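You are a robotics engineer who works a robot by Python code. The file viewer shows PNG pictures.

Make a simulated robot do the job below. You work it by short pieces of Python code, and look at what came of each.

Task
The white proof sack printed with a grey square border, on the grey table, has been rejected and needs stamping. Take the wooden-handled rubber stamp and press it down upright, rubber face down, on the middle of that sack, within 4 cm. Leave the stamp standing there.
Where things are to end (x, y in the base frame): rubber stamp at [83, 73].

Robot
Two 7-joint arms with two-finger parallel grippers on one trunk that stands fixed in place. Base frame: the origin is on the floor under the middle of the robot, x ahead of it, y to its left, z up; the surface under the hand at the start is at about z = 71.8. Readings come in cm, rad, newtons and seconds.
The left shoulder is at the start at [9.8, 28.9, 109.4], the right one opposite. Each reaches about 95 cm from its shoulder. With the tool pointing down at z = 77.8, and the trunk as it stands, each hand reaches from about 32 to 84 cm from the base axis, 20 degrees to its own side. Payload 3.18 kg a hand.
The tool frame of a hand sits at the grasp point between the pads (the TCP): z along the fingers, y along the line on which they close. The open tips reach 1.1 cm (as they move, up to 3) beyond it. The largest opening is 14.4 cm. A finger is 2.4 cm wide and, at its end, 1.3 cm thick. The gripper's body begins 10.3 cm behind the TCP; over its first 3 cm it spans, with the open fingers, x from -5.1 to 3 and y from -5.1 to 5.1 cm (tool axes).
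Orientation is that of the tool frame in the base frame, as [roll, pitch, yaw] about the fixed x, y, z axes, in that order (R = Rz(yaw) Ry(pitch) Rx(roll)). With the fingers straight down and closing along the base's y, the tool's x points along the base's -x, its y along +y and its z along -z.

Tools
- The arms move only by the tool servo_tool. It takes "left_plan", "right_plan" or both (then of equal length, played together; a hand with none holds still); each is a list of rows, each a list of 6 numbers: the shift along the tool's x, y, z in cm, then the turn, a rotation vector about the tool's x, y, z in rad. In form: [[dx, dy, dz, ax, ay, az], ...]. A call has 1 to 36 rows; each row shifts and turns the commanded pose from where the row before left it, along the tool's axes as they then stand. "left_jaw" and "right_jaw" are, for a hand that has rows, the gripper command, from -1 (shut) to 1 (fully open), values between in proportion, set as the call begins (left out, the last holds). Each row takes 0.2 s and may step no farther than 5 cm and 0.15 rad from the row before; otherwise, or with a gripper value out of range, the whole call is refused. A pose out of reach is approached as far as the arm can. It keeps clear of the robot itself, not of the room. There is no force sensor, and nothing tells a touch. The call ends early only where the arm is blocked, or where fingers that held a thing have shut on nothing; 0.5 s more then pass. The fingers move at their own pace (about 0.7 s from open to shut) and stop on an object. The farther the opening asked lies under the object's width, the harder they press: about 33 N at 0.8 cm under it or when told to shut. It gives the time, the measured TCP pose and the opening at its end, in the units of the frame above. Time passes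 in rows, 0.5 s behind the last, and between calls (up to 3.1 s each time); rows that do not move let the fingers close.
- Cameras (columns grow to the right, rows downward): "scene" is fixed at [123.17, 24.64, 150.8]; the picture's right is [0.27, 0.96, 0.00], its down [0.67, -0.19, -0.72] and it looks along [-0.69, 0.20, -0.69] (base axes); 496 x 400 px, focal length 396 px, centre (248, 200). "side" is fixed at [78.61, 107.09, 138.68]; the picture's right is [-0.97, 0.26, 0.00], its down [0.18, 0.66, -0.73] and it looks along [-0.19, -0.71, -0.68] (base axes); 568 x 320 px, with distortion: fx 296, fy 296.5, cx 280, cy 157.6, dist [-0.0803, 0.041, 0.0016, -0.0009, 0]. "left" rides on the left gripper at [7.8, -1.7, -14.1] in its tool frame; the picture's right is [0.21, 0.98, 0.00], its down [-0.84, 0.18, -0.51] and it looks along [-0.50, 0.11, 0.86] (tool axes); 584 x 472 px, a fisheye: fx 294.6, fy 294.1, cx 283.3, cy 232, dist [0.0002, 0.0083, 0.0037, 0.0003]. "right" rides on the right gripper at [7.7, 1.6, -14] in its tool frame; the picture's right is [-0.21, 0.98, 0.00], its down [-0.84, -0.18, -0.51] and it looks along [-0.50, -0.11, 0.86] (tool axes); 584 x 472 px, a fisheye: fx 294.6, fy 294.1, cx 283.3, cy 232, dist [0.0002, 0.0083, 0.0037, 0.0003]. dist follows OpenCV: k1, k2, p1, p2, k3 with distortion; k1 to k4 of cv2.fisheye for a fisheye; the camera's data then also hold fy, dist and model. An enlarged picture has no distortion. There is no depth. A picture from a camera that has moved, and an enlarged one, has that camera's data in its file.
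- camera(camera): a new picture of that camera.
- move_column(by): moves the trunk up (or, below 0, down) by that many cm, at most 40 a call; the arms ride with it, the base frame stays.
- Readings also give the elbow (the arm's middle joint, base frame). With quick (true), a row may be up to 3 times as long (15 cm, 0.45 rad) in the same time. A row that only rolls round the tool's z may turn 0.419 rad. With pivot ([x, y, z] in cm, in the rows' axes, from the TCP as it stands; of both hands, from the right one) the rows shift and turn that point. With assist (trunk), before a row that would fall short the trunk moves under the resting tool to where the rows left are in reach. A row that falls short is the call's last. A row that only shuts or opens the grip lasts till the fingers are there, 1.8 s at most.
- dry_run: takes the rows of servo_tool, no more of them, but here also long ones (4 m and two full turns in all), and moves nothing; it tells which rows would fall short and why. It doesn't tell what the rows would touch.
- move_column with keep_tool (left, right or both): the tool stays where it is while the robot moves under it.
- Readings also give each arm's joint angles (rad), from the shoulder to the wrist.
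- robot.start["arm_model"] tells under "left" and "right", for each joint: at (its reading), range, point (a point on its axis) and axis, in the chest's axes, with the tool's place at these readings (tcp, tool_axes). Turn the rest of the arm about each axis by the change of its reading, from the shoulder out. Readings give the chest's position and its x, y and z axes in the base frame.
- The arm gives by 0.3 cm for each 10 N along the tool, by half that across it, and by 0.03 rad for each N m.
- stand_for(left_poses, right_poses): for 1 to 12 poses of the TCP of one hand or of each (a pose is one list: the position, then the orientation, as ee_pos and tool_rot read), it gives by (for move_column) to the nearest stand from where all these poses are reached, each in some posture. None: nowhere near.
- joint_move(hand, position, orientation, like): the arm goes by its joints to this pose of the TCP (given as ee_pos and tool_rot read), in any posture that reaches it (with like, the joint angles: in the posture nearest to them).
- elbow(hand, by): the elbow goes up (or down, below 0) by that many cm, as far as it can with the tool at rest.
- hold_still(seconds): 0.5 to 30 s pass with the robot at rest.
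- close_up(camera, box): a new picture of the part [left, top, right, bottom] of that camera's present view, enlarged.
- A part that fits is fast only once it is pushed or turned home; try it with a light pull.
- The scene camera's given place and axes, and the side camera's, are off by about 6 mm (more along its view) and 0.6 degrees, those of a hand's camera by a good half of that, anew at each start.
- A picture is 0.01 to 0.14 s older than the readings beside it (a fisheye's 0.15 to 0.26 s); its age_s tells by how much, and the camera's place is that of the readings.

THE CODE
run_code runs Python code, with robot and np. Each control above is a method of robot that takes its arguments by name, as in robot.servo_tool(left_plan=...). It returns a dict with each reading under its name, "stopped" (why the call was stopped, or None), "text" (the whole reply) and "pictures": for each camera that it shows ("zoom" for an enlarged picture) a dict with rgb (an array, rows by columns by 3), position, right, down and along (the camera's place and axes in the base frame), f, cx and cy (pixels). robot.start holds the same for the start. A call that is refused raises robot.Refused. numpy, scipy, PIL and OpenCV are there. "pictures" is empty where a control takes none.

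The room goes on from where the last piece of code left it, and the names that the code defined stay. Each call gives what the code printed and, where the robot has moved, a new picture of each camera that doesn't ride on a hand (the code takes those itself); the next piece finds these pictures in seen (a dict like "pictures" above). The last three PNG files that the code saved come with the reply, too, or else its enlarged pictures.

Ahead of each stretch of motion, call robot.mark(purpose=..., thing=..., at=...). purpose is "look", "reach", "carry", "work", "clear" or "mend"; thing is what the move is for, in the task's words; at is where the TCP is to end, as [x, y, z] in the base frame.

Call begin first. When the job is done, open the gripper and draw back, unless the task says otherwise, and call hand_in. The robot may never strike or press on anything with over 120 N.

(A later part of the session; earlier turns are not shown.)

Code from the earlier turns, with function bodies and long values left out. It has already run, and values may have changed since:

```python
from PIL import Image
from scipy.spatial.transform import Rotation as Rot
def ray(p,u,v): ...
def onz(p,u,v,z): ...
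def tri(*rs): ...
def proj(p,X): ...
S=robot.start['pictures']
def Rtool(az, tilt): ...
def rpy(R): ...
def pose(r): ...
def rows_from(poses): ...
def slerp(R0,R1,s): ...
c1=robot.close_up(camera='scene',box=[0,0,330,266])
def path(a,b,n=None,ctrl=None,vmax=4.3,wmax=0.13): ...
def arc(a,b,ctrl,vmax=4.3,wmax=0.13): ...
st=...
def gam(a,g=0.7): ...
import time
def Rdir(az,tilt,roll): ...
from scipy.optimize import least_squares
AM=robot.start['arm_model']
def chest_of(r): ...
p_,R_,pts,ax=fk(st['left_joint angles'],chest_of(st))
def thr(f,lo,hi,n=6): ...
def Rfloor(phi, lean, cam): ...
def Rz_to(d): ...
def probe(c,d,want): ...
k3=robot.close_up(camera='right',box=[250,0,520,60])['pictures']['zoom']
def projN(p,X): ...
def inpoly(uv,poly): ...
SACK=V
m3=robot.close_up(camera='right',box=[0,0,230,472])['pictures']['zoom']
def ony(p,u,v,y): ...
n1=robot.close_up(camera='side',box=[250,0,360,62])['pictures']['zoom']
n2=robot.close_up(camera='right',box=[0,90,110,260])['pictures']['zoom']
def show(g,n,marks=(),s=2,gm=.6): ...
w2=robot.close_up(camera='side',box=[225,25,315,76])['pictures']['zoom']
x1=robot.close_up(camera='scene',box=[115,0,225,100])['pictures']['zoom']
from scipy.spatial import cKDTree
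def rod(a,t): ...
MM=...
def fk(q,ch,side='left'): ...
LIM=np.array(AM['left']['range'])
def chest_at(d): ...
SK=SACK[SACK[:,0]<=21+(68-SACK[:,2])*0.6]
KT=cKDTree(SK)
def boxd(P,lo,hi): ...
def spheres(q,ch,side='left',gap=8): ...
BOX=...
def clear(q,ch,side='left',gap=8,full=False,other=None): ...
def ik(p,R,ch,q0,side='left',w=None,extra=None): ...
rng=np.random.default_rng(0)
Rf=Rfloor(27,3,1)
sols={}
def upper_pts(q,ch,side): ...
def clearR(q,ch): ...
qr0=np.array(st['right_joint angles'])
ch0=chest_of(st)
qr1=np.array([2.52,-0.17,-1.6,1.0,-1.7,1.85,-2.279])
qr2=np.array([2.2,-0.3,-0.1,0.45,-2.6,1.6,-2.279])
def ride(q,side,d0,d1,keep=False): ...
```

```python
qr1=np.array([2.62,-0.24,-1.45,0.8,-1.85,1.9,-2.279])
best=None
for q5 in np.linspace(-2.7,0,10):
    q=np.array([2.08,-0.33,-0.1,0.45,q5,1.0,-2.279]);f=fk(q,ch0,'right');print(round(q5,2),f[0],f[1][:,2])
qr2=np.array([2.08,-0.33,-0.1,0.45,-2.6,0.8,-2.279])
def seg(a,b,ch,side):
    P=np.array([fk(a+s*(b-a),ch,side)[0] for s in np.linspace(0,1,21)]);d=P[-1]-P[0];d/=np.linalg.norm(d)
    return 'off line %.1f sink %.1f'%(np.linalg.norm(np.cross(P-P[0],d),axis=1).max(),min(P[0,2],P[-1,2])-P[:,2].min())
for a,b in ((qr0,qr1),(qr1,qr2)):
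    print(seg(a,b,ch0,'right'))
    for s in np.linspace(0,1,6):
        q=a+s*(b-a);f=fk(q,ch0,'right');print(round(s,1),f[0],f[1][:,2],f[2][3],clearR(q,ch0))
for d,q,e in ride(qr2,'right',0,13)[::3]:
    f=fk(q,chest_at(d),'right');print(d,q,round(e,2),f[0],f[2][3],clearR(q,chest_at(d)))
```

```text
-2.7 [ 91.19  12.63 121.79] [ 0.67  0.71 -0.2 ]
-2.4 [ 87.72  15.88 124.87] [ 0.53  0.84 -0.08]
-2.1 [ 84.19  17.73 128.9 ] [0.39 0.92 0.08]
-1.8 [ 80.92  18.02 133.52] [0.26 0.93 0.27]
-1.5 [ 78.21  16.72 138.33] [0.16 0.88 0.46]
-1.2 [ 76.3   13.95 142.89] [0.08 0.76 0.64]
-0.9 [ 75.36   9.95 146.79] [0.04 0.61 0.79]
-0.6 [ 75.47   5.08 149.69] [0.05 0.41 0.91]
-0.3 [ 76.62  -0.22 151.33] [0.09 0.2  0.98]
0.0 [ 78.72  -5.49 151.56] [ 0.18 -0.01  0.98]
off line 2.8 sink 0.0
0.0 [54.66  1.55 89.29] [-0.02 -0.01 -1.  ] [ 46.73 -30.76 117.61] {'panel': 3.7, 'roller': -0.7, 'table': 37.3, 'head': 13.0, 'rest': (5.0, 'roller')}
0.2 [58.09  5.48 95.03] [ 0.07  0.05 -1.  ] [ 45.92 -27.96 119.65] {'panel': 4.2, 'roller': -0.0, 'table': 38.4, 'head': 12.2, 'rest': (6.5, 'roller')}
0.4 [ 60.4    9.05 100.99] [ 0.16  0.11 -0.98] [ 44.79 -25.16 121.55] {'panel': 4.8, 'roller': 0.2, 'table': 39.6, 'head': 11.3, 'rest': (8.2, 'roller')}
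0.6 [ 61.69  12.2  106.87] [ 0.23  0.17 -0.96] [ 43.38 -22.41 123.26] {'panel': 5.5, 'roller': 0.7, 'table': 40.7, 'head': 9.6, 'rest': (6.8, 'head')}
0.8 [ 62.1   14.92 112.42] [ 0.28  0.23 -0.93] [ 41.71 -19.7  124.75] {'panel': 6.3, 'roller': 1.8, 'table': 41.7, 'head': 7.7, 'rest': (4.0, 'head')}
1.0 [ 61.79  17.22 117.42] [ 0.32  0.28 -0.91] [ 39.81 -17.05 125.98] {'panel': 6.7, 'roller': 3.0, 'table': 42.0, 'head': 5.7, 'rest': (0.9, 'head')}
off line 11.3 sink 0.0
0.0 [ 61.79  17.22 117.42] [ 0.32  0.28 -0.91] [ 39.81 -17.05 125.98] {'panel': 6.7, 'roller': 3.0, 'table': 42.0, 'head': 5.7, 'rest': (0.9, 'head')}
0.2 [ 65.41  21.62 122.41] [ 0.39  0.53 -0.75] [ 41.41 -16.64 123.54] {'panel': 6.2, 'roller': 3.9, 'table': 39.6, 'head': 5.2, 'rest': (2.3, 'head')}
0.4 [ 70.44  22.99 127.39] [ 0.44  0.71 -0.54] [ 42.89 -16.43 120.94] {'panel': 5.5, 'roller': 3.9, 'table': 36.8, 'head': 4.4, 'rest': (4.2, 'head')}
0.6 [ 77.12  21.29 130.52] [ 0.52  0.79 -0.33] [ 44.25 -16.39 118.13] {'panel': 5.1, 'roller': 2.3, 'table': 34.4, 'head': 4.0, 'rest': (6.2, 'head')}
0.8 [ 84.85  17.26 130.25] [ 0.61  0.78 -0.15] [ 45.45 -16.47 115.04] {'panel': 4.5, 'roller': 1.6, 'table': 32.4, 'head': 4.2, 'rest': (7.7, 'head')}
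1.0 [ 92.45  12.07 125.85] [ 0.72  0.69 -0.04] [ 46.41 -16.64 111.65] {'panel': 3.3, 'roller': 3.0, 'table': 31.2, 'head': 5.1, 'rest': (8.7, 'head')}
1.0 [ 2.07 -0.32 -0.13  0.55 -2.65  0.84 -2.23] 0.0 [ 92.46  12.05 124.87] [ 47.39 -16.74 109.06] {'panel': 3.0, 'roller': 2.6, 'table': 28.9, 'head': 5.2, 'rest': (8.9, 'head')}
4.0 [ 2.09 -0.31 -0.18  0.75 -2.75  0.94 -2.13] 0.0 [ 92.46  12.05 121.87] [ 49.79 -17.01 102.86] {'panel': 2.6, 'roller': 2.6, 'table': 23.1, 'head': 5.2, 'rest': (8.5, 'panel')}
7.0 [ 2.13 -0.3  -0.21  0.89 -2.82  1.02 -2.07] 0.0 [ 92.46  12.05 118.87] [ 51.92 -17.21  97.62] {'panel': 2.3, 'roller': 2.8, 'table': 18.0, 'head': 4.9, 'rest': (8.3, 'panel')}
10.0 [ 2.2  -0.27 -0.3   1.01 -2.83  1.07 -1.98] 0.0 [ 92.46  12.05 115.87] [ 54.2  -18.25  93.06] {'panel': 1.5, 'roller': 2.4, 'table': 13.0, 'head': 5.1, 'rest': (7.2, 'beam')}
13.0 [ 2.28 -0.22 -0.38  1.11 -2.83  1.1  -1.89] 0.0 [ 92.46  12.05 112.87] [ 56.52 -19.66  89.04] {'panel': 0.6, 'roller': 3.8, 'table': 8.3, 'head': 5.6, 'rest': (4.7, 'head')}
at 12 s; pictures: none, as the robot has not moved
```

```python
qr1=np.array([2.58,-0.18,-1.7,0.55,-1.75,1.6,-2.279])
qr2=np.array([2.18,-0.34,0.05,0.45,-2.1,1.0,-2.279])
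for a,b in ((qr0,qr1),(qr1,qr2)):
    print(seg(a,b,ch0,'right'))
    for s in np.linspace(0,1,9):
        q=a+s*(b-a);f=fk(q,ch0,'right');print(round(s,1),f[0],f[1][:,2],f[2][3],clearR(q,ch0))
for d,q,e in ride(qr2,'right',0,13)[::3]:
    f=fk(q,chest_at(d),'right');print(d,q,round(e,2),f[0],f[2][3],clearR(q,chest_at(d)))
ql0=np.array(st['left_joint angles'])
print([clear(ql0,ch0,other=spheres(q,ch0,'right',14.4),full=True)['arm2'].min().round(1) for q in (qr0,qr1,.75*qr1+.25*qr2,(qr1+qr2)/2,qr2)])
```

```text
off line 4.3 sink 0.0
0.0 [54.66  1.55 89.29] [-0.02 -0.01 -1.  ] [ 46.73 -30.76 117.61] {'panel': 3.7, 'roller': -0.7, 'table': 37.3, 'head': 13.0, 'rest': (5.0, 'roller')}
0.1 [58.8   3.51 92.13] [ 0.05  0.04 -1.  ] [ 46.37 -29.3  118.64] {'panel': 4.1, 'roller': -0.3, 'table': 37.8, 'head': 12.5, 'rest': (5.8, 'roller')}
0.2 [62.72  5.11 95.33] [ 0.12  0.08 -0.99] [ 45.92 -27.83 119.65] {'panel': 4.5, 'roller': 0.2, 'table': 38.3, 'head': 11.9, 'rest': (6.6, 'roller')}
0.4 [66.35  6.34 98.83] [ 0.2   0.12 -0.97] [ 45.39 -26.37 120.61] {'panel': 4.9, 'roller': 0.1, 'table': 38.8, 'head': 11.4, 'rest': (7.5, 'roller')}
0.5 [ 69.67   7.2  102.59] [ 0.27  0.16 -0.95] [ 44.78 -24.91 121.52] {'panel': 5.3, 'roller': 0.8, 'table': 39.3, 'head': 10.6, 'rest': (8.4, 'roller')}
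0.6 [ 72.62   7.68 106.55] [ 0.35  0.19 -0.92] [ 44.09 -23.45 122.39] {'panel': 5.6, 'roller': 1.3, 'table': 39.7, 'head': 9.5, 'rest': (9.2, 'head')}
0.8 [ 75.18   7.79 110.65] [ 0.42  0.21 -0.88] [ 43.34 -22.01 123.19] {'panel': 5.8, 'roller': 1.5, 'table': 40.1, 'head': 8.5, 'rest': (7.5, 'head')}
0.9 [ 77.33   7.53 114.83] [ 0.5   0.23 -0.84] [ 42.51 -20.57 123.94] {'panel': 6.1, 'roller': 1.8, 'table': 40.5, 'head': 7.5, 'rest': (5.7, 'head')}
1.0 [ 79.03   6.91 119.03] [ 0.57  0.24 -0.79] [ 41.62 -19.15 124.62] {'panel': 6.5, 'roller': 2.4, 'table': 40.9, 'head': 6.5, 'rest': (3.9, 'head')}
off line 10.8 sink 0.0
0.0 [ 79.03   6.91 119.03] [ 0.57  0.24 -0.79] [ 41.62 -19.15 124.62] {'panel': 6.5, 'roller': 2.4, 'table': 40.9, 'head': 6.5, 'rest': (3.9, 'head')}
0.1 [ 77.39  12.55 120.88] [ 0.53  0.43 -0.73] [ 42.06 -18.44 123.61] {'panel': 6.0, 'roller': 2.3, 'table': 41.3, 'head': 6.9, 'rest': (3.9, 'head')}
0.2 [ 75.79  16.94 123.54] [ 0.48  0.6  -0.64] [ 42.49 -17.87 122.61] {'panel': 5.8, 'roller': 3.5, 'table': 39.6, 'head': 6.6, 'rest': (4.2, 'head')}
0.4 [ 74.59  19.94 126.76] [ 0.42  0.74 -0.53] [ 42.94 -17.44 121.58] {'panel': 5.6, 'roller': 3.7, 'table': 37.7, 'head': 5.5, 'rest': (4.5, 'head')}
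0.5 [ 74.05  21.52 130.22] [ 0.37  0.84 -0.39] [ 43.41 -17.14 120.5 ] {'panel': 5.3, 'roller': 3.5, 'table': 36.2, 'head': 4.5, 'rest': (5.1, 'head')}
0.6 [ 74.39  21.75 133.54] [ 0.33  0.91 -0.23] [ 43.92 -16.95 119.32] {'panel': 5.2, 'roller': 2.4, 'table': 35.2, 'head': 3.9, 'rest': (5.8, 'head')}
0.8 [ 75.72  20.76 136.32] [ 0.31  0.95 -0.07] [ 44.46 -16.84 118.03] {'panel': 5.0, 'roller': 1.4, 'table': 34.5, 'head': 3.8, 'rest': (6.6, 'head')}
0.9 [ 78.01  18.77 138.17] [0.32 0.94 0.09] [ 45.02 -16.77 116.59] {'panel': 4.2, 'roller': 2.4, 'table': 34.2, 'head': 4.1, 'rest': (7.0, 'head')}
1.0 [ 81.15  16.05 138.74] [0.35 0.91 0.23] [ 45.56 -16.73 115.  ] {'panel': 4.3, 'roller': 3.7, 'table': 33.6, 'head': 4.8, 'rest': (7.2, 'head')}
1.0 [ 2.17 -0.34  0.02  0.54 -2.14  1.01 -2.21] 0.0 [ 81.16  16.02 137.77] [ 46.58 -16.61 112.52] {'panel': 4.0, 'roller': 3.4, 'table': 31.4, 'head': 4.7, 'rest': (7.2, 'head')}
4.0 [ 2.19 -0.34 -0.03  0.73 -2.22  1.04 -2.07] 0.0 [ 81.16  16.02 134.77] [ 49.1  -16.42 106.5 ] {'panel': 3.7, 'roller': 3.1, 'table': 25.8, 'head': 4.3, 'rest': (7.0, 'head')}
7.0 [ 2.24 -0.34 -0.07  0.87 -2.29  1.06 -1.97] 0.0 [ 81.16  16.02 131.77] [ 51.31 -16.32 101.4 ] {'panel': 3.2, 'roller': 3.2, 'table': 20.9, 'head': 3.8, 'rest': (6.3, 'head')}
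10.0 [ 2.3  -0.34 -0.1   0.99 -2.35  1.09 -1.88] 0.0 [ 81.16  16.02 128.77] [ 53.38 -16.24  96.74] {'panel': 2.7, 'roller': 2.7, 'table': 16.3, 'head': 3.3, 'rest': (4.8, 'head')}
13.0 [ 2.37 -0.34 -0.12  1.09 -2.4   1.11 -1.8 ] 0.0 [ 81.16  16.02 125.77] [ 55.38 -16.14  92.38] {'panel': 2.4, 'roller': 3.8, 'table': 11.8, 'head': 2.6, 'rest': (0.5, 'head')}
[np.float64(22.9), np.float64(33.4), np.float64(29.0), np.float64(26.4), np.float64(35.2)]
at 12 s; pictures: none, as the robot has not moved
```

```python
qr2=np.array([2.1,-0.33,0.08,0.45,-2.2,0.9,-2.279])
def jm(side,q,purpose='mend',thing='rubber stamp',pos=None,Rm=None):
    global st
    p,R,_,_=fk(q,chest_of(st),side)
    if pos is not None: p=np.array(pos)
    if Rm is not None: R=Rm
    robot.mark(purpose=purpose,thing=thing,at=p.round(1).tolist())
    st=robot.joint_move(hand=side,position=p.tolist(),orientation=rpy(R),like=[float(x) for x in q])
    print(st['text']);print('asked',q)
    return not st['stopped'] and np.abs(np.array(st[side+'_joint angles'])-q)[:4].max()<0.08
if jm('right',qr1): jm('right',qr2)
print(clearR(np.array(st['right_joint angles']),chest_of(st)))
show(robot.close_up(camera='side',box=[220,0,380,4])['pictures']['zoom'],'a')
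```

```text
Traceback (most recent call last):
  File "code29", line 12, in <module>
    if jm('right',qr1): jm('right',qr2)
       ~~^^^^^^^^^^^^^
  File "code29", line 9, in jm
    st=robot.joint_move(hand=side,position=p.tolist(),orientation=rpy(R),like=[float(x) for x in q])
Refused: it found no way there; nothing moved
at 12 s; pictures: scene, side
```

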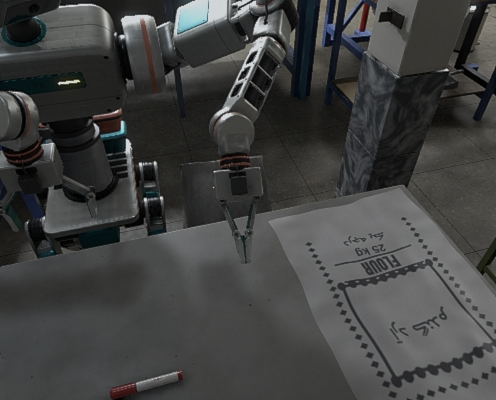

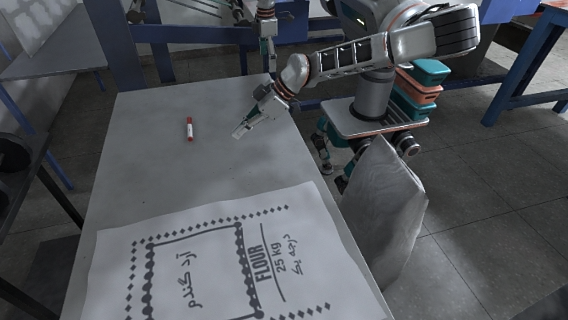

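```python
def poseR(r): return np.array(r['right_ee_pos'],float),Rot.from_euler('xyz',r['right_tool_rot']).as_matrix()
def jpath(qs,ch,side,n=8):
    out=[]
    for a,b in zip(qs[:-1],qs[1:]):
        for s in np.linspace(0,1,n+1)[1:]: out.append(fk(a+s*(b-a),ch,side)[:2])
    return out
print(robot.dry_run(right_plan=rows_from([poseR(st)]+jpath([qr0,qr1],ch0,'right')))['text'])
print(robot.dry_run(right_plan=rows_from([poseR(st)]+jpath([qr0,qr1,qr2],ch0,'right')))['text'])
for q1 in (1.2,1.8,2.1,2.5):
  for q2 in (0,-.15,-.25,-.35):
    q=np.array([q1,q2,-1.7,0.33,-1.75,1.0,-2.279])
    print(q1,q2,robot.dry_run(right_plan=rows_from([poseR(st)]+jpath([qr0,q],ch0,'right')))['text'])
```

```text
every row is in reach
right hand would fall short: row 9, 10, 11, 12 (row 9: the arm would meet the robot's body; short by 5.1 cm and 0.175 rad; another posture of the arm reaches the last pose; with assist the robot looks for a place from which the rows are in reach)
1.2 0 every row is in reach
1.2 -0.15 every row is in reach
1.2 -0.25 every row is in reach
1.2 -0.35 right hand would fall short: row 8 (row 8: the arm would meet the robot's body; short by 5.1 cm and 0.052 rad; the last pose is in reach with the trunk moved by -5.0 cm; with assist the robot looks for a place from which the rows are in reach)
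1.8 0 every row is in reach
1.8 -0.15 every row is in reach
1.8 -0.25 every row is in reach
1.8 -0.35 right hand would fall short: row 8 (row 8: the arm would meet the robot's body; short by 2.5 cm and 0.052 rad; the last pose is in reach with the trunk moved by -10.0 cm; with assist the robot looks for a place from which the rows are in reach)
2.1 0 every row is in reach
2.1 -0.15 every row is in reach
2.1 -0.25 every row is in reach
2.1 -0.35 right hand would fall short: row 7, 8 (row 7: the arm would meet the robot's body; short by 2.5 cm and 0.07 rad; the last pose is in reach with the trunk moved by -10.0 cm; with assist the robot looks for a place from which the rows are in reach)
2.5 0 every row is in reach
2.5 -0.15 every row is in reach
2.5 -0.25 right hand would fall short: row 7, 8 (row 7: the arm would meet the robot's body; short by 1.1 cm and 0.017 rad; no clear posture reaches the last pose from here; it does with the tool turned by [0.175, -0.489, 0.0] rad about the base axes; with assist the robot looks for a place from which the rows are in reach)
2.5 -0.35 right hand would fall short: row 6, 7, 8 (row 6: the arm would meet the robot's body; short by 2.1 cm and 0.052 rad; no clear posture reaches the last pose from here; it does with the tool turned by [0.227, -0.471, 0.017] rad about the base axes; with assist the robot looks for a place from which the rows are in reach)
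at 12 s; pictures: scene, side
```

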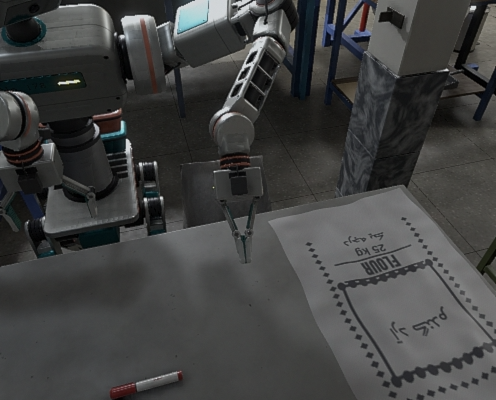

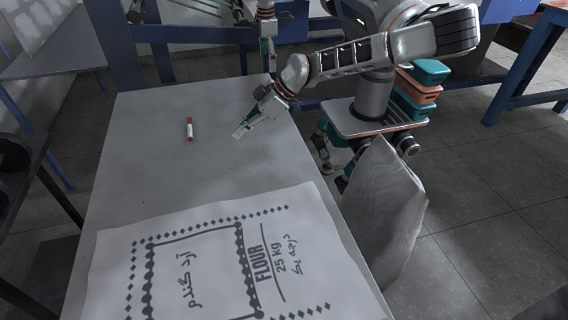

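```python
qA=np.array([2.52,-0.03,-1.6,0.55,-1.75,1.4,-2.279])
qB=np.array([2.45,-0.09,-0.15,0.45,-2.2,0.9,-2.279])
qC=np.array([1.97,-0.23,0.08,0.45,-2.2,0.9,-2.279])
for a,b in ((qr0,qA),(qA,qB),(qB,qC)):
    print(seg(a,b,ch0,'right'))
    for s in np.linspace(0,1,7):
        q=a+s*(b-a);f=fk(q,ch0,'right');print(round(s,1),f[0],f[1][:,2],f[2][3],clearR(q,ch0))
for d,q,e in ride(qC,'right',0,13)[::3]:
    f=fk(q,chest_at(d),'right');print(d,q,round(e,2),f[0],f[2][3],clearR(q,chest_at(d)))
for q1 in (1.5,1.9,2.1,2.3,2.5):
    def ok(q2):
        q=np.array([q1,q2,-1.57,0.33,-1.75,1.0,-2.279])
        return 'every row' in robot.dry_run(right_plan=rows_from([poseR(st)]+jpath([qr0,q],ch0,'right')))['text']
    print(q1,thr(ok,-.4,-.08,4))
```

```text
off line 5.9 sink 0.0
0.0 [54.66  1.55 89.29] [-0.02 -0.01 -1.  ] [ 46.73 -30.76 117.61] {'panel': 3.7, 'roller': -0.7, 'table': 37.3, 'head': 13.0, 'rest': (5.0, 'roller')}
0.2 [61.09  4.09 93.67] [ 0.09  0.1  -0.99] [ 46.34 -29.71 118.69] {'panel': 4.0, 'roller': -0.4, 'table': 37.9, 'head': 12.7, 'rest': (5.7, 'roller')}
0.3 [67.21  5.54 98.8 ] [ 0.2   0.19 -0.96] [ 45.88 -28.67 119.75] {'panel': 4.3, 'roller': 0.0, 'table': 38.5, 'head': 12.4, 'rest': (6.4, 'roller')}
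0.5 [ 72.85   5.86 104.48] [ 0.32  0.26 -0.91] [ 45.37 -27.62 120.78] {'panel': 4.6, 'roller': 0.1, 'table': 39.1, 'head': 12.2, 'rest': (7.2, 'roller')}
0.7 [ 77.86   5.03 110.47] [ 0.44  0.32 -0.84] [ 44.8  -26.58 121.78] {'panel': 4.9, 'roller': 0.3, 'table': 39.7, 'head': 11.9, 'rest': (8.0, 'roller')}
0.8 [ 82.13   3.07 116.54] [ 0.56  0.34 -0.76] [ 44.17 -25.54 122.74] {'panel': 5.2, 'roller': 0.7, 'table': 40.2, 'head': 11.6, 'rest': (8.8, 'roller')}
1.0 [ 85.56   0.06 122.42] [ 0.66  0.35 -0.67] [ 43.49 -24.5  123.67] {'panel': 5.5, 'roller': 1.0, 'table': 40.7, 'head': 11.0, 'rest': (9.5, 'head')}
off line 7.4 sink 0.0
0.0 [ 85.56   0.06 122.42] [ 0.66  0.35 -0.67] [ 43.49 -24.5  123.67] {'panel': 5.5, 'roller': 1.0, 'table': 40.7, 'head': 11.0, 'rest': (9.5, 'head')}
0.2 [ 84.35   3.77 128.8 ] [ 0.68  0.51 -0.53] [ 43.29 -24.21 123.92] {'panel': 4.6, 'roller': 1.1, 'table': 41.2, 'head': 10.6, 'rest': (9.1, 'head')}
0.3 [ 83.01   5.73 135.46] [ 0.68  0.63 -0.37] [ 43.12 -24.09 124.16] {'panel': 4.9, 'roller': 2.2, 'table': 39.8, 'head': 9.2, 'rest': (8.8, 'head')}
0.5 [ 81.8    5.92 141.99] [ 0.67  0.71 -0.2 ] [ 43.01 -24.14 124.34] {'panel': 5.5, 'roller': 2.7, 'table': 38.7, 'head': 8.4, 'rest': (8.8, 'head')}
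0.7 [ 80.97   4.44 147.98] [ 0.65  0.76 -0.02] [ 42.98 -24.33 124.43] {'panel': 5.5, 'roller': 2.5, 'table': 38.2, 'head': 8.1, 'rest': (8.9, 'head')}
0.8 [ 80.71   1.55 153.07] [0.64 0.75 0.15] [ 43.04 -24.62 124.4 ] {'panel': 5.4, 'roller': 1.9, 'table': 38.3, 'head': 8.2, 'rest': (9.2, 'head')}
1.0 [ 81.14  -2.42 156.95] [0.63 0.71 0.31] [ 43.19 -24.98 124.23] {'panel': 5.3, 'roller': 0.9, 'table': 39.0, 'head': 8.8, 'rest': (9.1, 'roller')}
off line 2.0 sink 0.0
0.0 [ 81.14  -2.42 156.95] [0.63 0.71 0.31] [ 43.19 -24.98 124.23] {'panel': 5.3, 'roller': 0.9, 'table': 39.0, 'head': 8.8, 'rest': (9.1, 'roller')}
0.2 [ 84.32  -1.   151.72] [0.63 0.73 0.27] [ 44.59 -24.26 121.71] {'panel': 4.3, 'roller': 0.2, 'table': 37.7, 'head': 8.6, 'rest': (8.2, 'roller')}
0.3 [ 87.09   0.38 146.3 ] [0.62 0.75 0.24] [ 45.77 -23.53 119.08] {'panel': 3.2, 'roller': 0.7, 'table': 36.2, 'head': 8.5, 'rest': (7.5, 'roller')}
0.5 [ 89.45   1.73 140.7 ] [0.62 0.76 0.21] [ 46.73 -22.82 116.37] {'panel': 2.4, 'roller': 1.1, 'table': 34.4, 'head': 8.4, 'rest': (7.1, 'roller')}
0.7 [ 91.38   3.04 134.97] [0.61 0.77 0.18] [ 47.45 -22.1  113.59] {'panel': 2.1, 'roller': 1.6, 'table': 32.5, 'head': 8.4, 'rest': (7.0, 'roller')}
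0.8 [ 92.89   4.32 129.13] [0.6  0.78 0.15] [ 47.92 -21.38 110.77] {'panel': 2.5, 'roller': 2.1, 'table': 30.5, 'head': 8.4, 'rest': (7.3, 'roller')}
1.0 [ 93.96   5.56 123.21] [0.59 0.79 0.13] [ 48.16 -20.67 107.92] {'panel': 3.0, 'roller': 2.3, 'table': 28.5, 'head': 8.6, 'rest': (7.0, 'panel')}
1.0 [ 1.96 -0.23  0.05  0.55 -2.24  0.92 -2.21] 0.0 [ 93.97   5.54 122.23] [ 48.92 -20.56 105.11] {'panel': 2.7, 'roller': 2.1, 'table': 26.2, 'head': 8.6, 'rest': (6.3, 'panel')}
4.0 [ 1.96 -0.23 -0.01  0.77 -2.34  0.97 -2.06] 0.0 [ 93.97   5.54 119.23] [ 50.85 -20.46  98.48] {'panel': 2.5, 'roller': 1.8, 'table': 20.6, 'head': 8.4, 'rest': (6.1, 'panel')}
7.0 [ 2.   -0.23 -0.04  0.92 -2.41  1.01 -1.96] 0.0 [ 93.97   5.54 116.23] [ 52.63 -20.47  92.9 ] {'panel': 2.2, 'roller': 2.0, 'table': 15.7, 'head': 8.0, 'rest': (6.0, 'beam')}
10.0 [ 2.05 -0.22 -0.07  1.05 -2.48  1.05 -1.88] 0.0 [ 93.97   5.54 113.23] [ 54.34 -20.5   87.84] {'panel': 2.0, 'roller': 2.7, 'table': 11.1, 'head': 7.6, 'rest': (5.9, 'beam')}
13.0 [ 2.11 -0.22 -0.09  1.16 -2.53  1.09 -1.81] 0.0 [ 93.97   5.54 110.23] [ 56.03 -20.52  83.09] {'panel': 1.5, 'roller': 3.9, 'table': 6.8, 'head': 7.2, 'rest': (3.4, 'table')}
1.5 -0.33999999999999997
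1.9 -0.26
2.1 -0.24000000000000002
2.3 -0.18
2.5 -0.14
at 12 s; pictures: scene, side
```

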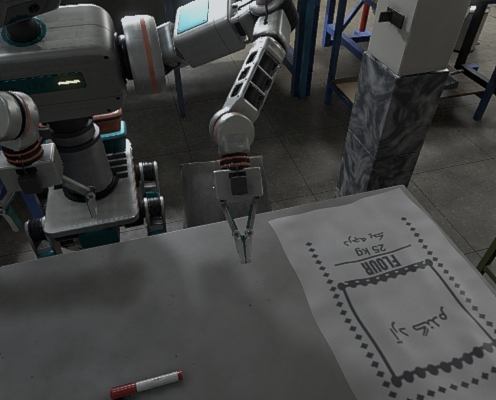

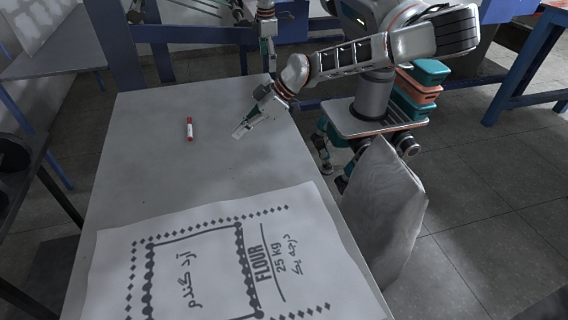

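```python
from scipy.optimize import minimize
def chest_up(h):
    return (np.array([3.1,0.12,105.2+h]),np.eye(3))
def allD(q,ch,side,gap,other=None):
    D=clear(q,ch,side,gap,True,other)
    if side=='right':
        P=upper_fast(q,ch)
        for k in ('panel','roller','head'):
            D[k][:3]=boxd(P,*BOX[k]).min() if k!='head' else D[k][:3]+2
    D['column']=boxd(spheres(q,ch,side,gap)[0],[-28,-16,0],[25.5,16,56+0.78*(ch[0][2]-105.2)])-spheres(q,ch,side,gap)[1]
    return D
_g=np.linspace(-1,1,4);_sq=np.array([(i,j) for i in _g for j in _g if max(abs(i),abs(j))>.99])
_U=np.array([(s,5.9*i,5.9*j) for s in np.linspace(10.9,27,6) for i,j in _sq])
def upper_fast(q,ch):
    p,R,pt,ax=fk(q,ch,'right');u=(pt[2]-pt[1])/np.linalg.norm(pt[2]-pt[1]);return pt[1]+_U@np.array([u,ax[3],np.cross(u,ax[3])])
def plan(qs,ch,side,gap,want=5.5,n=8,other=None,nfev=25):
    qs=[np.array(q,float) for q in qs];k=len(qs)-2
    def f(x):
        Q=[qs[0]]+list(x.reshape(k,7))+[qs[-1]];r=[]
        for a,b in zip(Q[:-1],Q[1:]):
            r+=list(0.5*(b-a));P=[]
            for s in np.linspace(0,1,n+1):
                q=a+s*(b-a);P.append(fk(q,ch,side)[0])
                if s>0:
                    D=allD(q,ch,side,gap,other);r+=[max(0,want-v.min()) for v in D.values()]
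                    r.append(20*max(0,-0.12-q[1]+0.2*max(0,q[0]-2.1)))
            P=np.array(P);d=P[-1]-P[0];d/=np.linalg.norm(d)
            r+=[max(0,np.linalg.norm(np.cross(P-P[0],d),axis=1).max()-13),max(0,min(P[0,2],P[-1,2])-P[:,2].min()-2)]
            r+=list(0.03*np.linalg.norm(np.diff(P,axis=0),axis=1))
        return np.array(r)
    s=least_squares(f,np.concatenate(qs[1:-1]),bounds=(np.tile(LIM[:,0]+.15,k),np.tile(LIM[:,1]-.15,k)),max_nfev=nfev,diff_step=1e-3)
    return [qs[0]]+list(s.x.reshape(k,7))+[qs[-1]]
def report(Q,ch,side,gap,other=None):
    for a,b in zip(Q[:-1],Q[1:]):
        m={}
        for s in np.linspace(0,1,25):
            for k,v in allD(a+s*(b-a),ch,side,gap,other).items(): m[k]=min(m.get(k,99),round(float(v.min()),1))
        f=fk(b,ch,side);print(b,'tcp',f[0],'z',f[1][:,2],'elbow',f[2][3],seg(a,b,ch,side),{k:v for k,v in m.items() if v<9})
t0=time.time()
qd=np.array([1.12,0.23,-2.35,0.79,0.3,0.22,0.48])
QL=plan([ql0,[-0.4,1.7,-0.4,2.2,0.9,-0.7,0.9],[0.5,0.9,-1.5,1.6,.5,-.3,.6],qd],ch0,'left',3)
report(QL,ch0,'left',3);print(time.time()-t0)
```

```text
[ 0.52  1.99 -0.76  2.33  1.19 -1.85  1.09] tcp [38.15 73.1  82.06] z [ 0.1   0.85 -0.51] elbow [ 13.29  63.08 117.52] off line 5.9 sink 0.2 {'table': 5.4, 'apron': 7.5}
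[ 1.2   0.61 -1.96  1.73  0.52 -1.1   0.2 ] tcp [46.61 18.5  38.24] z [ 0.36 -0.09 -0.93] elbow [34.8  47.42 81.93] off line 12.8 sink 0.0 {'table': 4.9, 'apron': 5.0, 'plat': 8.4, 'sack': 4.2, 'column': 8.4}
[ 1.12  0.23 -2.35  0.79  0.3   0.22  0.48] tcp [44.59 13.73 22.8 ] z [ 0.07 -0.49 -0.87] elbow [35.05 35.09 76.18] off line 1.8 sink 0.0 {'table': 6.7, 'apron': 5.6, 'plat': 7.8, 'knee': 5.3, 'sack': 6.5, 'column': 7.8}
6.302460670471191
at 12 s; pictures: none, as the robot has not moved
```

```python
Rdn=Rtool(0,0)
def chest_any(d): return chest_at(d) if d>-11.6 else (np.array([3.1,0.12,chest_at(-11.6)[0][2]-11.6-d]),np.eye(3))
def ride(q,side,d0,d1):
    p,R,_,_=fk(q,chest_any(d0),side);out=[]
    for d in np.linspace(d0,d1,14)[1:]:
        q,e=ik(p-[0,0,d-d0],R,chest_any(d),q,side,w=np.ones(7)*.3);out.append((d,q,e))
    return out
def mins(q,ch,side,gap): return {k:round(float(v.min()),1) for k,v in allD(q,ch,side,gap).items() if v.min()<9 and k not in('plat','hips')}
sols={}
for k in range(12):
    q,e=ik(np.array([37,-23,37.]),Rdn,chest_at(13),np.r_[.3,.03,-.2,2.1,rng.uniform(-2.8,2.8,3)],'right',w=[0,5,0,0,0,0,0])
    if e<.05: sols[tuple(q.round(1))]=q
print(list(sols.values()))
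up=ride(qr0,'right',0,-14)
for d,q,e in up[::3]: print(d,q,fk(q,chest_any(d),'right')[2][3],clearR(q,chest_any(d)))
for qE in sols.values():
    print(clearR(qE,chest_at(13)),mins(qE,chest_at(13),'right',14.4))
    for d,q,e in ride(qE,'right',13,-14)[::3]: print(round(d,1),q,round(e,2),fk(q,chest_any(d),'right')[2][3],mins(q,chest_any(d),'right',14.4))
```

```text
[array([ 0.25,  0.03, -0.21,  2.35,  0.71, -2.24,  0.98]), array([ 0.26,  0.03, -0.21,  2.35,  2.25,  2.24,  2.52])]
-1.0769230769230769 [ 2.31  0.13 -1.77  1.58 -1.7   1.74 -2.3 ] [ 46.03 -30.57 118.81] {'panel': 5.0, 'roller': 0.2, 'table': 38.6, 'head': 12.9, 'rest': (5.7, 'roller')}
-4.3076923076923075 [ 2.21  0.11 -1.8   1.5  -1.68  1.73 -2.36] [ 43.94 -29.86 122.39] {'panel': 9.2, 'roller': 4.3, 'table': 42.5, 'head': 12.7, 'rest': (8.5, 'roller')}
-7.538461538461538 [ 2.1   0.09 -1.84  1.42 -1.65  1.72 -2.42] [ 41.88 -29.02 125.87] {'panel': 13.2, 'roller': 8.2, 'table': 46.4, 'head': 12.5, 'rest': (11.8, 'roller')}
-10.769230769230768 [ 1.99  0.06 -1.88  1.34 -1.63  1.71 -2.49] [ 39.84 -28.03 129.22] {'panel': 17.1, 'roller': 12.2, 'table': 50.2, 'head': 12.5, 'rest': (14.8, 'chest')}
-14.0 [ 1.96  0.05 -1.88  1.31 -1.62  1.71 -2.51] [ 39.26 -27.73 132.45] {'panel': 20.2, 'roller': 15.3, 'table': 53.4, 'head': 12.6, 'rest': (15.0, 'chest')}
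{'panel': 1.0, 'roller': 7.1, 'table': 27.0, 'head': 17.6, 'rest': (-1.1, 'hips')} {'table': 7.7, 'knee': 5.5, 'panel': 4.6, 'bed': 5.6, 'column': 6.6}
10.9 [ 0.23  0.02 -0.2   2.32  0.73 -2.26  0.98] 0.0 [  4.07 -28.77  59.53] {'table': 7.0, 'knee': 6.2, 'panel': 5.2, 'bed': 5.8, 'column': 6.9}
4.7 [ 0.14 -0.01 -0.18  2.24  0.77 -2.32  0.99] 0.0 [  4.09 -27.89  64.7 ] {'table': 6.4, 'panel': 7.9, 'bed': 6.4, 'column': 7.8}
-1.5 [ 0.04 -0.02 -0.16  2.14  0.8  -2.35  1.  ] 0.0 [  4.13 -27.45  70.41] {'table': 6.7, 'panel': 5.6, 'beam': 8.9, 'bed': 6.7, 'column': 8.8}
-7.8 [-0.05 -0.02 -0.15  2.03  0.82 -2.35  1.  ] 0.0 [  4.13 -27.44  76.59] {'table': 6.0, 'panel': 4.6, 'beam': 8.8, 'bed': 6.8}
-14.0 [-0.11 -0.02 -0.15  1.95  0.83 -2.34  1.  ] 0.0 [  4.12 -27.6   83.02] {'table': 7.4, 'panel': 4.6, 'beam': 8.6, 'bed': 8.2}
{'panel': 1.0, 'roller': 7.1, 'table': 27.0, 'head': 17.6, 'rest': (-1.1, 'hips')} {'table': 7.7, 'knee': 5.5, 'panel': 4.6, 'bed': 5.6, 'column': 6.6}
10.9 [ 0.23  0.04 -0.21  2.32  2.25  2.27  2.51] 0.0 [  4.21 -29.47  59.47] {'table': 7.0, 'knee': 6.2, 'panel': 5.1, 'bed': 5.4, 'column': 6.9}
4.7 [ 0.15  0.06 -0.22  2.24  2.25  2.32  2.5 ] 0.0 [  4.54 -30.18  64.57] {'table': 6.4, 'panel': 7.4, 'bed': 4.9, 'column': 7.8}
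-1.5 [ 0.06  0.07 -0.22  2.14  2.27  2.35  2.5 ] 0.0 [  4.71 -30.51  70.31] {'table': 6.7, 'panel': 4.7, 'beam': 8.9, 'bed': 4.7, 'column': 8.8}
-7.8 [-0.04  0.07 -0.21  2.03  2.3   2.35  2.5 ] 0.0 [  4.7  -30.46  76.56] {'table': 6.0, 'panel': 3.6, 'beam': 8.8, 'bed': 4.7}
-14.0 [-0.1   0.06 -0.21  1.95  2.31  2.34  2.5 ] 0.0 [  4.61 -30.26  83.02] {'table': 7.4, 'panel': 3.7, 'beam': 8.6, 'bed': 5.7}
at 12 s; pictures: none, as the robot has not moved
```

```python
STP=np.array([43.7,15,1.5])
def camuv(q,ch):
    p,R,_,_=fk(q,ch,'right');v=R.T@(STP-p)-[7.7,1.6,-14]
    c=np.array([v@[-.21,.98,0],v@[-.84,-.18,-.51],v@[-.5,-.11,.86]]);return np.degrees(np.arctan2(c[:2],c[2]))
def ikq(p,R,ch,q,side):
    q=q.copy()
    for _ in range(5):
        a,B,pt,ax=fk(q,ch,side);J=np.r_[np.cross(ax,a-pt).T,30*ax.T]
        e=np.r_[p-a,30*Rot.from_matrix(R@B.T).as_rotvec()];q+=J.T@np.linalg.solve(J@J.T+.05*np.eye(6),e)
    return q
def rideq(q,side,ds):
    p,R,_,_=fk(q,chest_any(ds[0]),side);out=[q]
    for d in ds[1:]: out.append(ikq(p-[0,0,d-ds[0]],R,chest_any(d),out[-1],side))
    return out
DS=[13,8,3,-2,-6,-10,-14]
def fE(q):
    r=list((q-[-.08,0,-.15,2.1,-1.7,1.2,-1.5])*[12,20,1,1,.3,.8,.3])+list(np.maximum(np.abs(camuv(q,chest_at(13))-[0,-10])-12,0)*.15)
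    for d,qq in zip(DS,rideq(q,'right',DS)):
        D=allD(qq,chest_any(d),'right',14.4);P,rr,_=spheres(qq,chest_any(d),'right',14.4)
        D['plat']=D['column'];D['hips']=boxd(P,[-25,-24,0],[14,24,55-.78*d])-rr
        r+=[max(0,(5.5 if k!='chest' else 2)-v.min()) for k,v in D.items()]+list(10*np.maximum(np.abs(qq[3:])-[2.25,2.5,2.0,2.6],0))
    return np.array(r)
res=sorted([least_squares(fE,[-.08,0,-.15,2.1,a,1.2,b],diff_step=1e-3,max_nfev=25) for a,b in ((-1.7,-1.5),(-2.3,0),(-1.5,1),(-2.3,-2.3))],key=lambda s:s.cost)
for s in res: print(round(s.cost,2),s.x,camuv(s.x,chest_at(13)))
qE=res[0].x;RQ=rideq(qE,'right',DS)
for d,q in zip(DS,RQ):
    f=fk(q,chest_any(d),'right');print(d,q,f[0],f[2][3],f[2][5],mins(q,chest_any(d),'right',14.4))
print(clearR(qE,chest_at(13)))
qtop=up[-1][1];chT=chest_any(-14)
QR=plan([qtop,[1.2,0,-1.2,2.2,-1.7,1.7,-2.3],[.4,0,-.5,2.2,-2,1.7,-1.8],RQ[-1]],chT,'right',14.4);report(QR,chT,'right',14.4)
```

```text
9.3 [ 0.15  0.02 -0.16  2.02 -2.51  1.14 -0.12] [ 23.31 -22.02]
10.58 [ 0.01 -0.02 -0.16  2.29 -2.52  1.45  2.52] [-37.47 -18.74]
11.75 [ 0.01 -0.02 -0.16  2.31  0.15 -1.12 -0.61] [37.53 -4.4 ]
32.67 [-0.24 -0.01  0.1   2.11 -1.62  0.54  1.74] [ 12.77 -63.97]
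13 [ 0.15  0.02 -0.16  2.02 -2.51  1.14 -0.12] [40.83 -4.22 35.86] [  0.77 -28.89  59.91] [ 32.41 -23.6   49.42] {'knee': 4.6, 'panel': 6.0, 'bed': 5.8, 'column': 5.1}
8 [ 0.07  0.02 -0.16  1.97 -2.53  1.17 -0.08] [40.83 -4.22 40.86] [  0.4  -29.    63.63] [ 32.41 -23.6   54.42] {'knee': 5.6, 'panel': 7.9, 'bed': 5.8, 'column': 5.1}
3 [-0.    0.02 -0.16  1.91 -2.53  1.18 -0.06] [40.83 -4.22 45.86] [  0.14 -29.1   67.64] [ 32.41 -23.6   59.42] {'apron': 8.7, 'knee': 8.3, 'bed': 5.7, 'column': 5.1}
-2 [-0.08  0.03 -0.16  1.84 -2.53  1.19 -0.04] [40.83 -4.22 50.86] [ -0.02 -29.17  71.93] [ 32.41 -23.6   64.42] {'table': 8.9, 'apron': 6.7, 'bed': 5.7, 'column': 5.1}
-6 [-0.14  0.03 -0.16  1.78 -2.53  1.2  -0.03] [40.83 -4.22 54.86] [ -0.09 -29.21  75.57] [ 32.41 -23.6   68.42] {'table': 6.6, 'apron': 6.7, 'panel': 7.5, 'bed': 5.6, 'column': 5.2}
-10 [-0.2   0.03 -0.17  1.71 -2.52  1.2  -0.02] [40.83 -4.22 58.86] [ -0.13 -29.21  79.39] [ 32.41 -23.6   72.42] {'table': 4.3, 'apron': 6.7, 'panel': 5.5, 'bed': 6.0, 'column': 5.4}
-14 [-0.23  0.03 -0.17  1.69 -2.52  1.2  -0.02] [40.83 -4.22 62.86] [ -0.14 -29.2   83.37] [ 32.41 -23.6   76.42] {'table': 3.7, 'apron': 6.7, 'panel': 4.7, 'bed': 6.8, 'column': 5.7}
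{'panel': 1.0, 'roller': 7.1, 'table': 26.9, 'head': 18.0, 'rest': (-2.6, 'hips')}
[ 1.9  -0.18 -1.19  1.58 -1.98  1.82 -2.05] tcp [ 32.93  21.67 120.01] z [ 0.06  0.39 -0.92] elbow [ 38.07 -19.3  132.14] off line 2.7 sink 0.0 {'chest': 7.3, 'head': 5.5}
[-0.55 -0.15 -0.08  2.1  -1.65  1.74 -2.08] tcp [26.07 -2.67 98.09] z [0.14 0.8  0.58] elbow [-11.04 -23.04  87.25] off line 6.6 sink 0.0 {'panel': 2.5, 'roller': 1.4, 'chest': 5.1, 'head': 5.3}
[-0.23  0.03 -0.17  1.69 -2.52  1.2  -0.02] tcp [40.83 -4.22 62.86] z [ 0.34  0.77 -0.54] elbow [ -0.14 -29.2   83.37] off line 5.4 sink 0.0 {'table': 3.7, 'apron': 6.7, 'panel': 4.7, 'bed': 6.8, 'chest': 5.3, 'column': 4.9}
at 12 s; pictures: none, as the robot has not moved
```

```python
robot.mark(purpose='mend',thing='rubber stamp',at=[72.3,38.7,104.2])
st=robot.move_column(by=18);print(st['text'])
print(ride(qr0,'right',0,-18)[-1][1],ride(ql0,'left',0,-18)[-1][1],chest_any(-18))
y1=robot.close_up(camera='right',box=[0,0,230,472])['pictures']['zoom'];show(y1,'a')
y2=robot.close_up(camera='side',box=[220,0,380,4])['pictures']['zoom'];show(y2,'b')
y3=robot.close_up(camera='side',box=[300,0,568,150])['pictures']['zoom'];show(y3,'c')
```

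```text
t: 14.8
left_ee_pos: [72.4, 38.75, 104.25]
left_tool_rot: [3.134, 0.788, 3.002]
left_finger_gap: 0.01
left_joint angles: [-0.808, 2.48, 0.335, 1.698, 1.286, -0.305, 1.267]
left_elbow: [28.64, 50.49, 141.27]
right_ee_pos: [54.78, 1.39, 107.03]
right_tool_rot: [-3.137, -0.019, 3.141]
right_finger_gap: 14.37
right_joint angles: [1.988, 0.051, -1.906, 1.312, -1.587, 1.689, -2.506]
right_elbow: [38.99, -27.67, 136.55]
trunk travel left (down, up): [-31.0, 5.9]
chest position: [3.12, -0.06, 123.01]
chest axes: [[1.0, 0.0, -0.0068], [0.0, 1.0, 0.0], [0.0068, 0.0, 1.0]]
[ 1.96  0.05 -1.88  1.31 -1.62  1.71 -2.51] [-0.87  2.38  0.46  1.7   1.33 -0.42  1.19] (array([  3.1 ,   0.12, 123.53]), array([[1., 0., 0.],
       [0., 1., 0.],
       [0., 0., 1.]]))
at 15 s; pictures: scene, side, a.png, b.png, c.png
```

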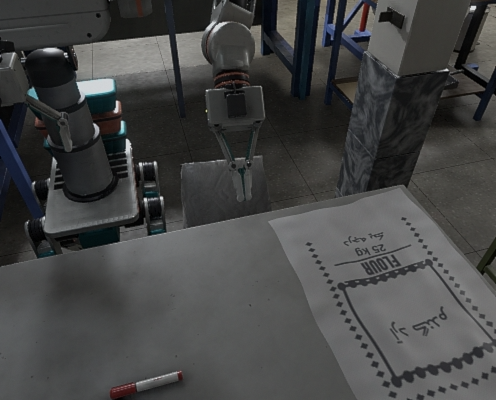

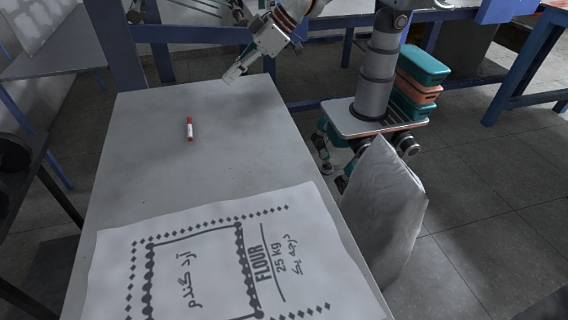

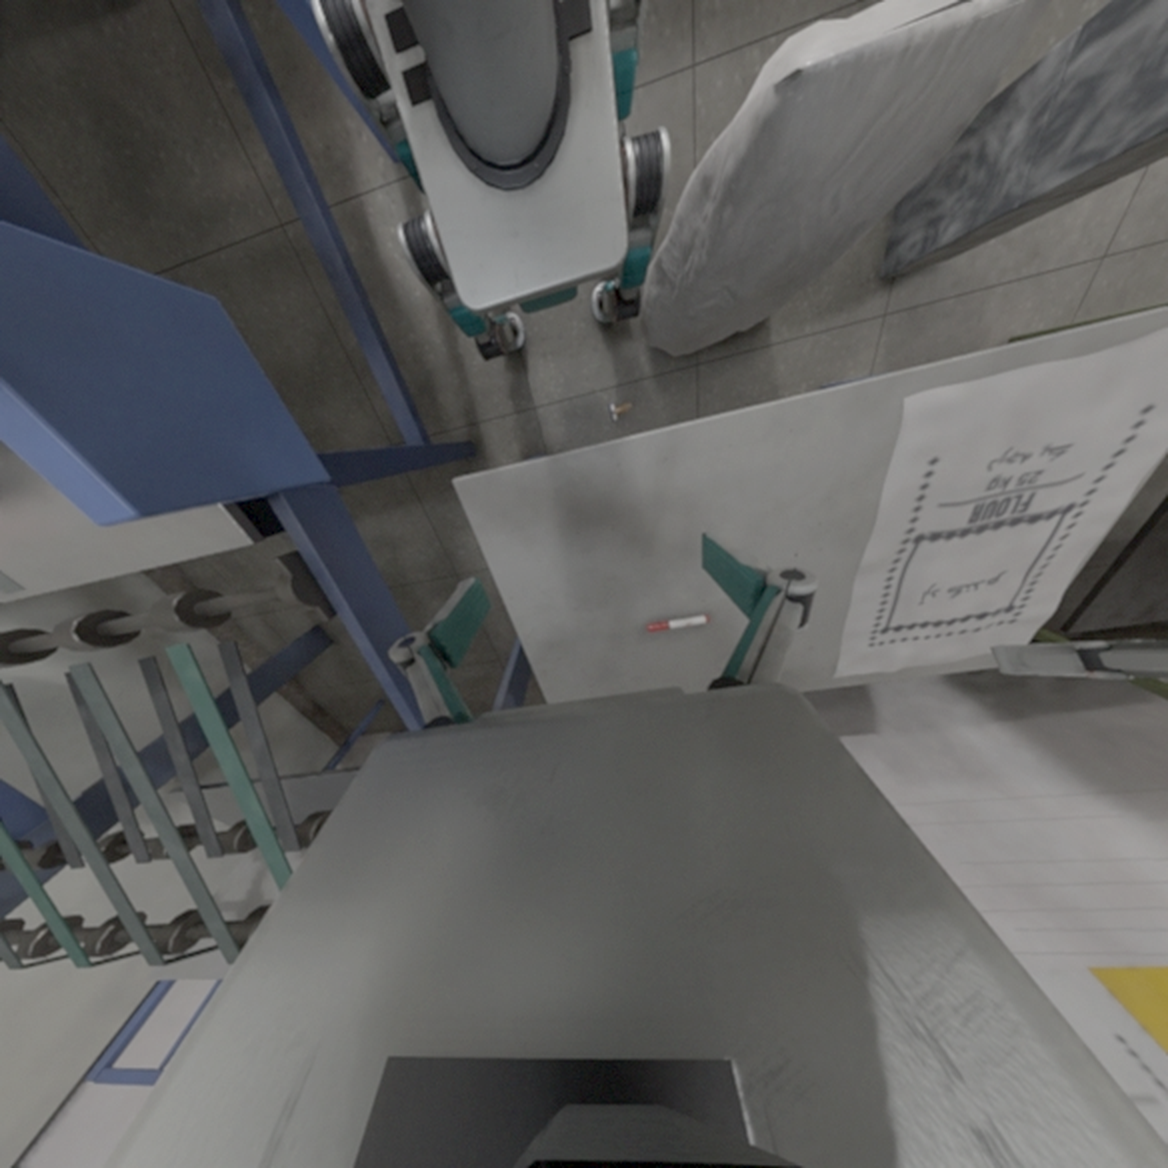

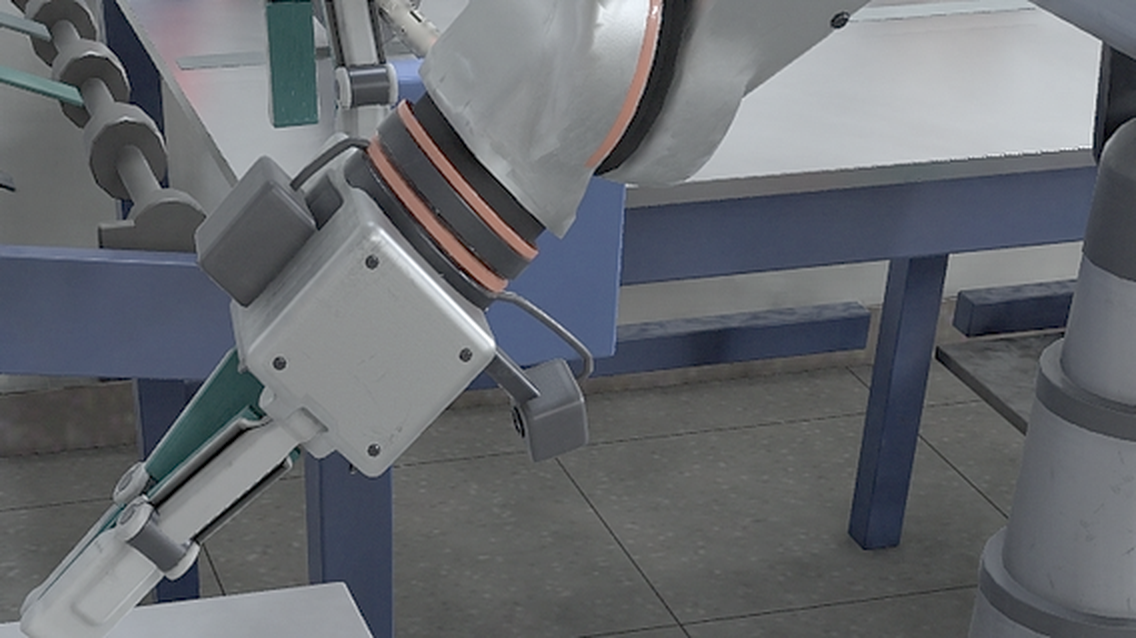

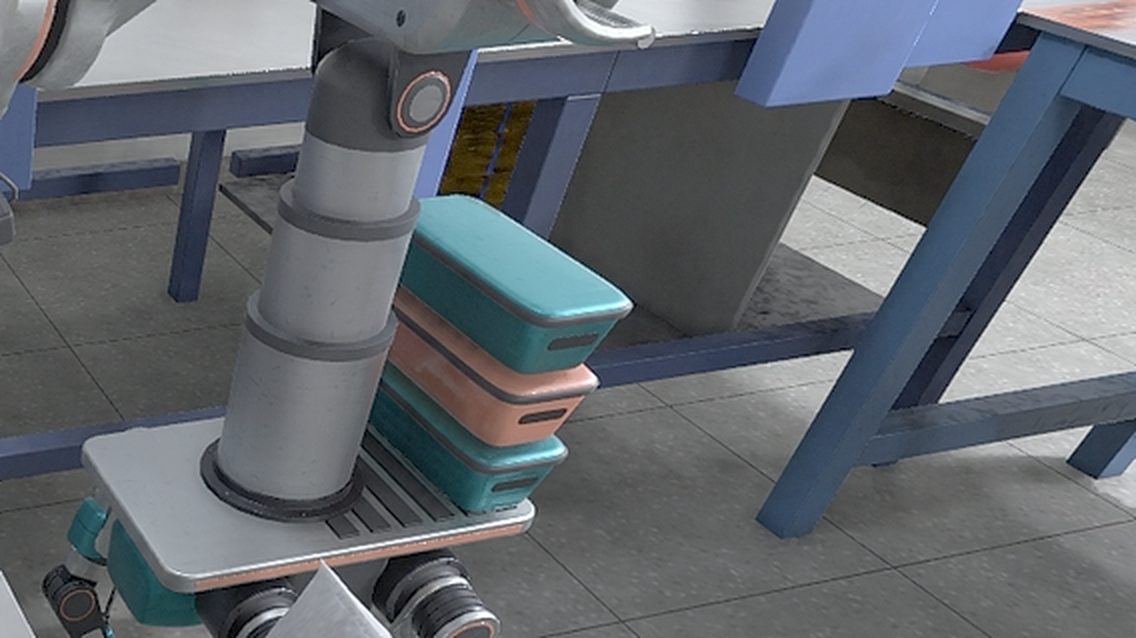

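```python
print('panel front bottom',tri(ray(n2,48.5,332.5),ray(y1,331/2,480/2)))
print('panel back bottom',tri(ray(n1,587/2,425/2),ray(y1,216/2,297/2)),ony(y1,108,148.5,-34.7),'top front',ony(y1,139/2,516/2,-34.7))
print('post foot',onz(y1,398/2,162/2,0),onz(m3,343/2,90/2,0))
y4=robot.close_up(camera='right',box=[40,0,200,50])['pictures']['zoom'];show(y4,'a')
y5=robot.close_up(camera='scene',box=[0,90,190,250])['pictures']['zoom'];show(y5,'b')
y6=robot.close_up(camera='right',box=[270,0,500,30])['pictures']['zoom'];show(y6,'c')
u,v=proj(robot.camera(camera='right')['pictures']['right'],[43.5,16.5,1.5])
f3=robot.close_up(camera='right',box=[int(u-20),int(v-20),int(u+20),int(v+20)])['pictures']['zoom']
```

```text
panel front bottom (array([ 45.59, -34.74,  79.46]), [0.05, 0.05])
panel back bottom (array([ 26.17, -33.83,  80.39]), [0.08, 0.08]) [ 25.8 -34.7  79.4] top front [ 45.4 -34.7  99.1]
post foot [-26.31 -34.14   0.  ] [-26.87 -35.6    0.  ]
at 15 s; pictures: a.png, b.png, c.png
```

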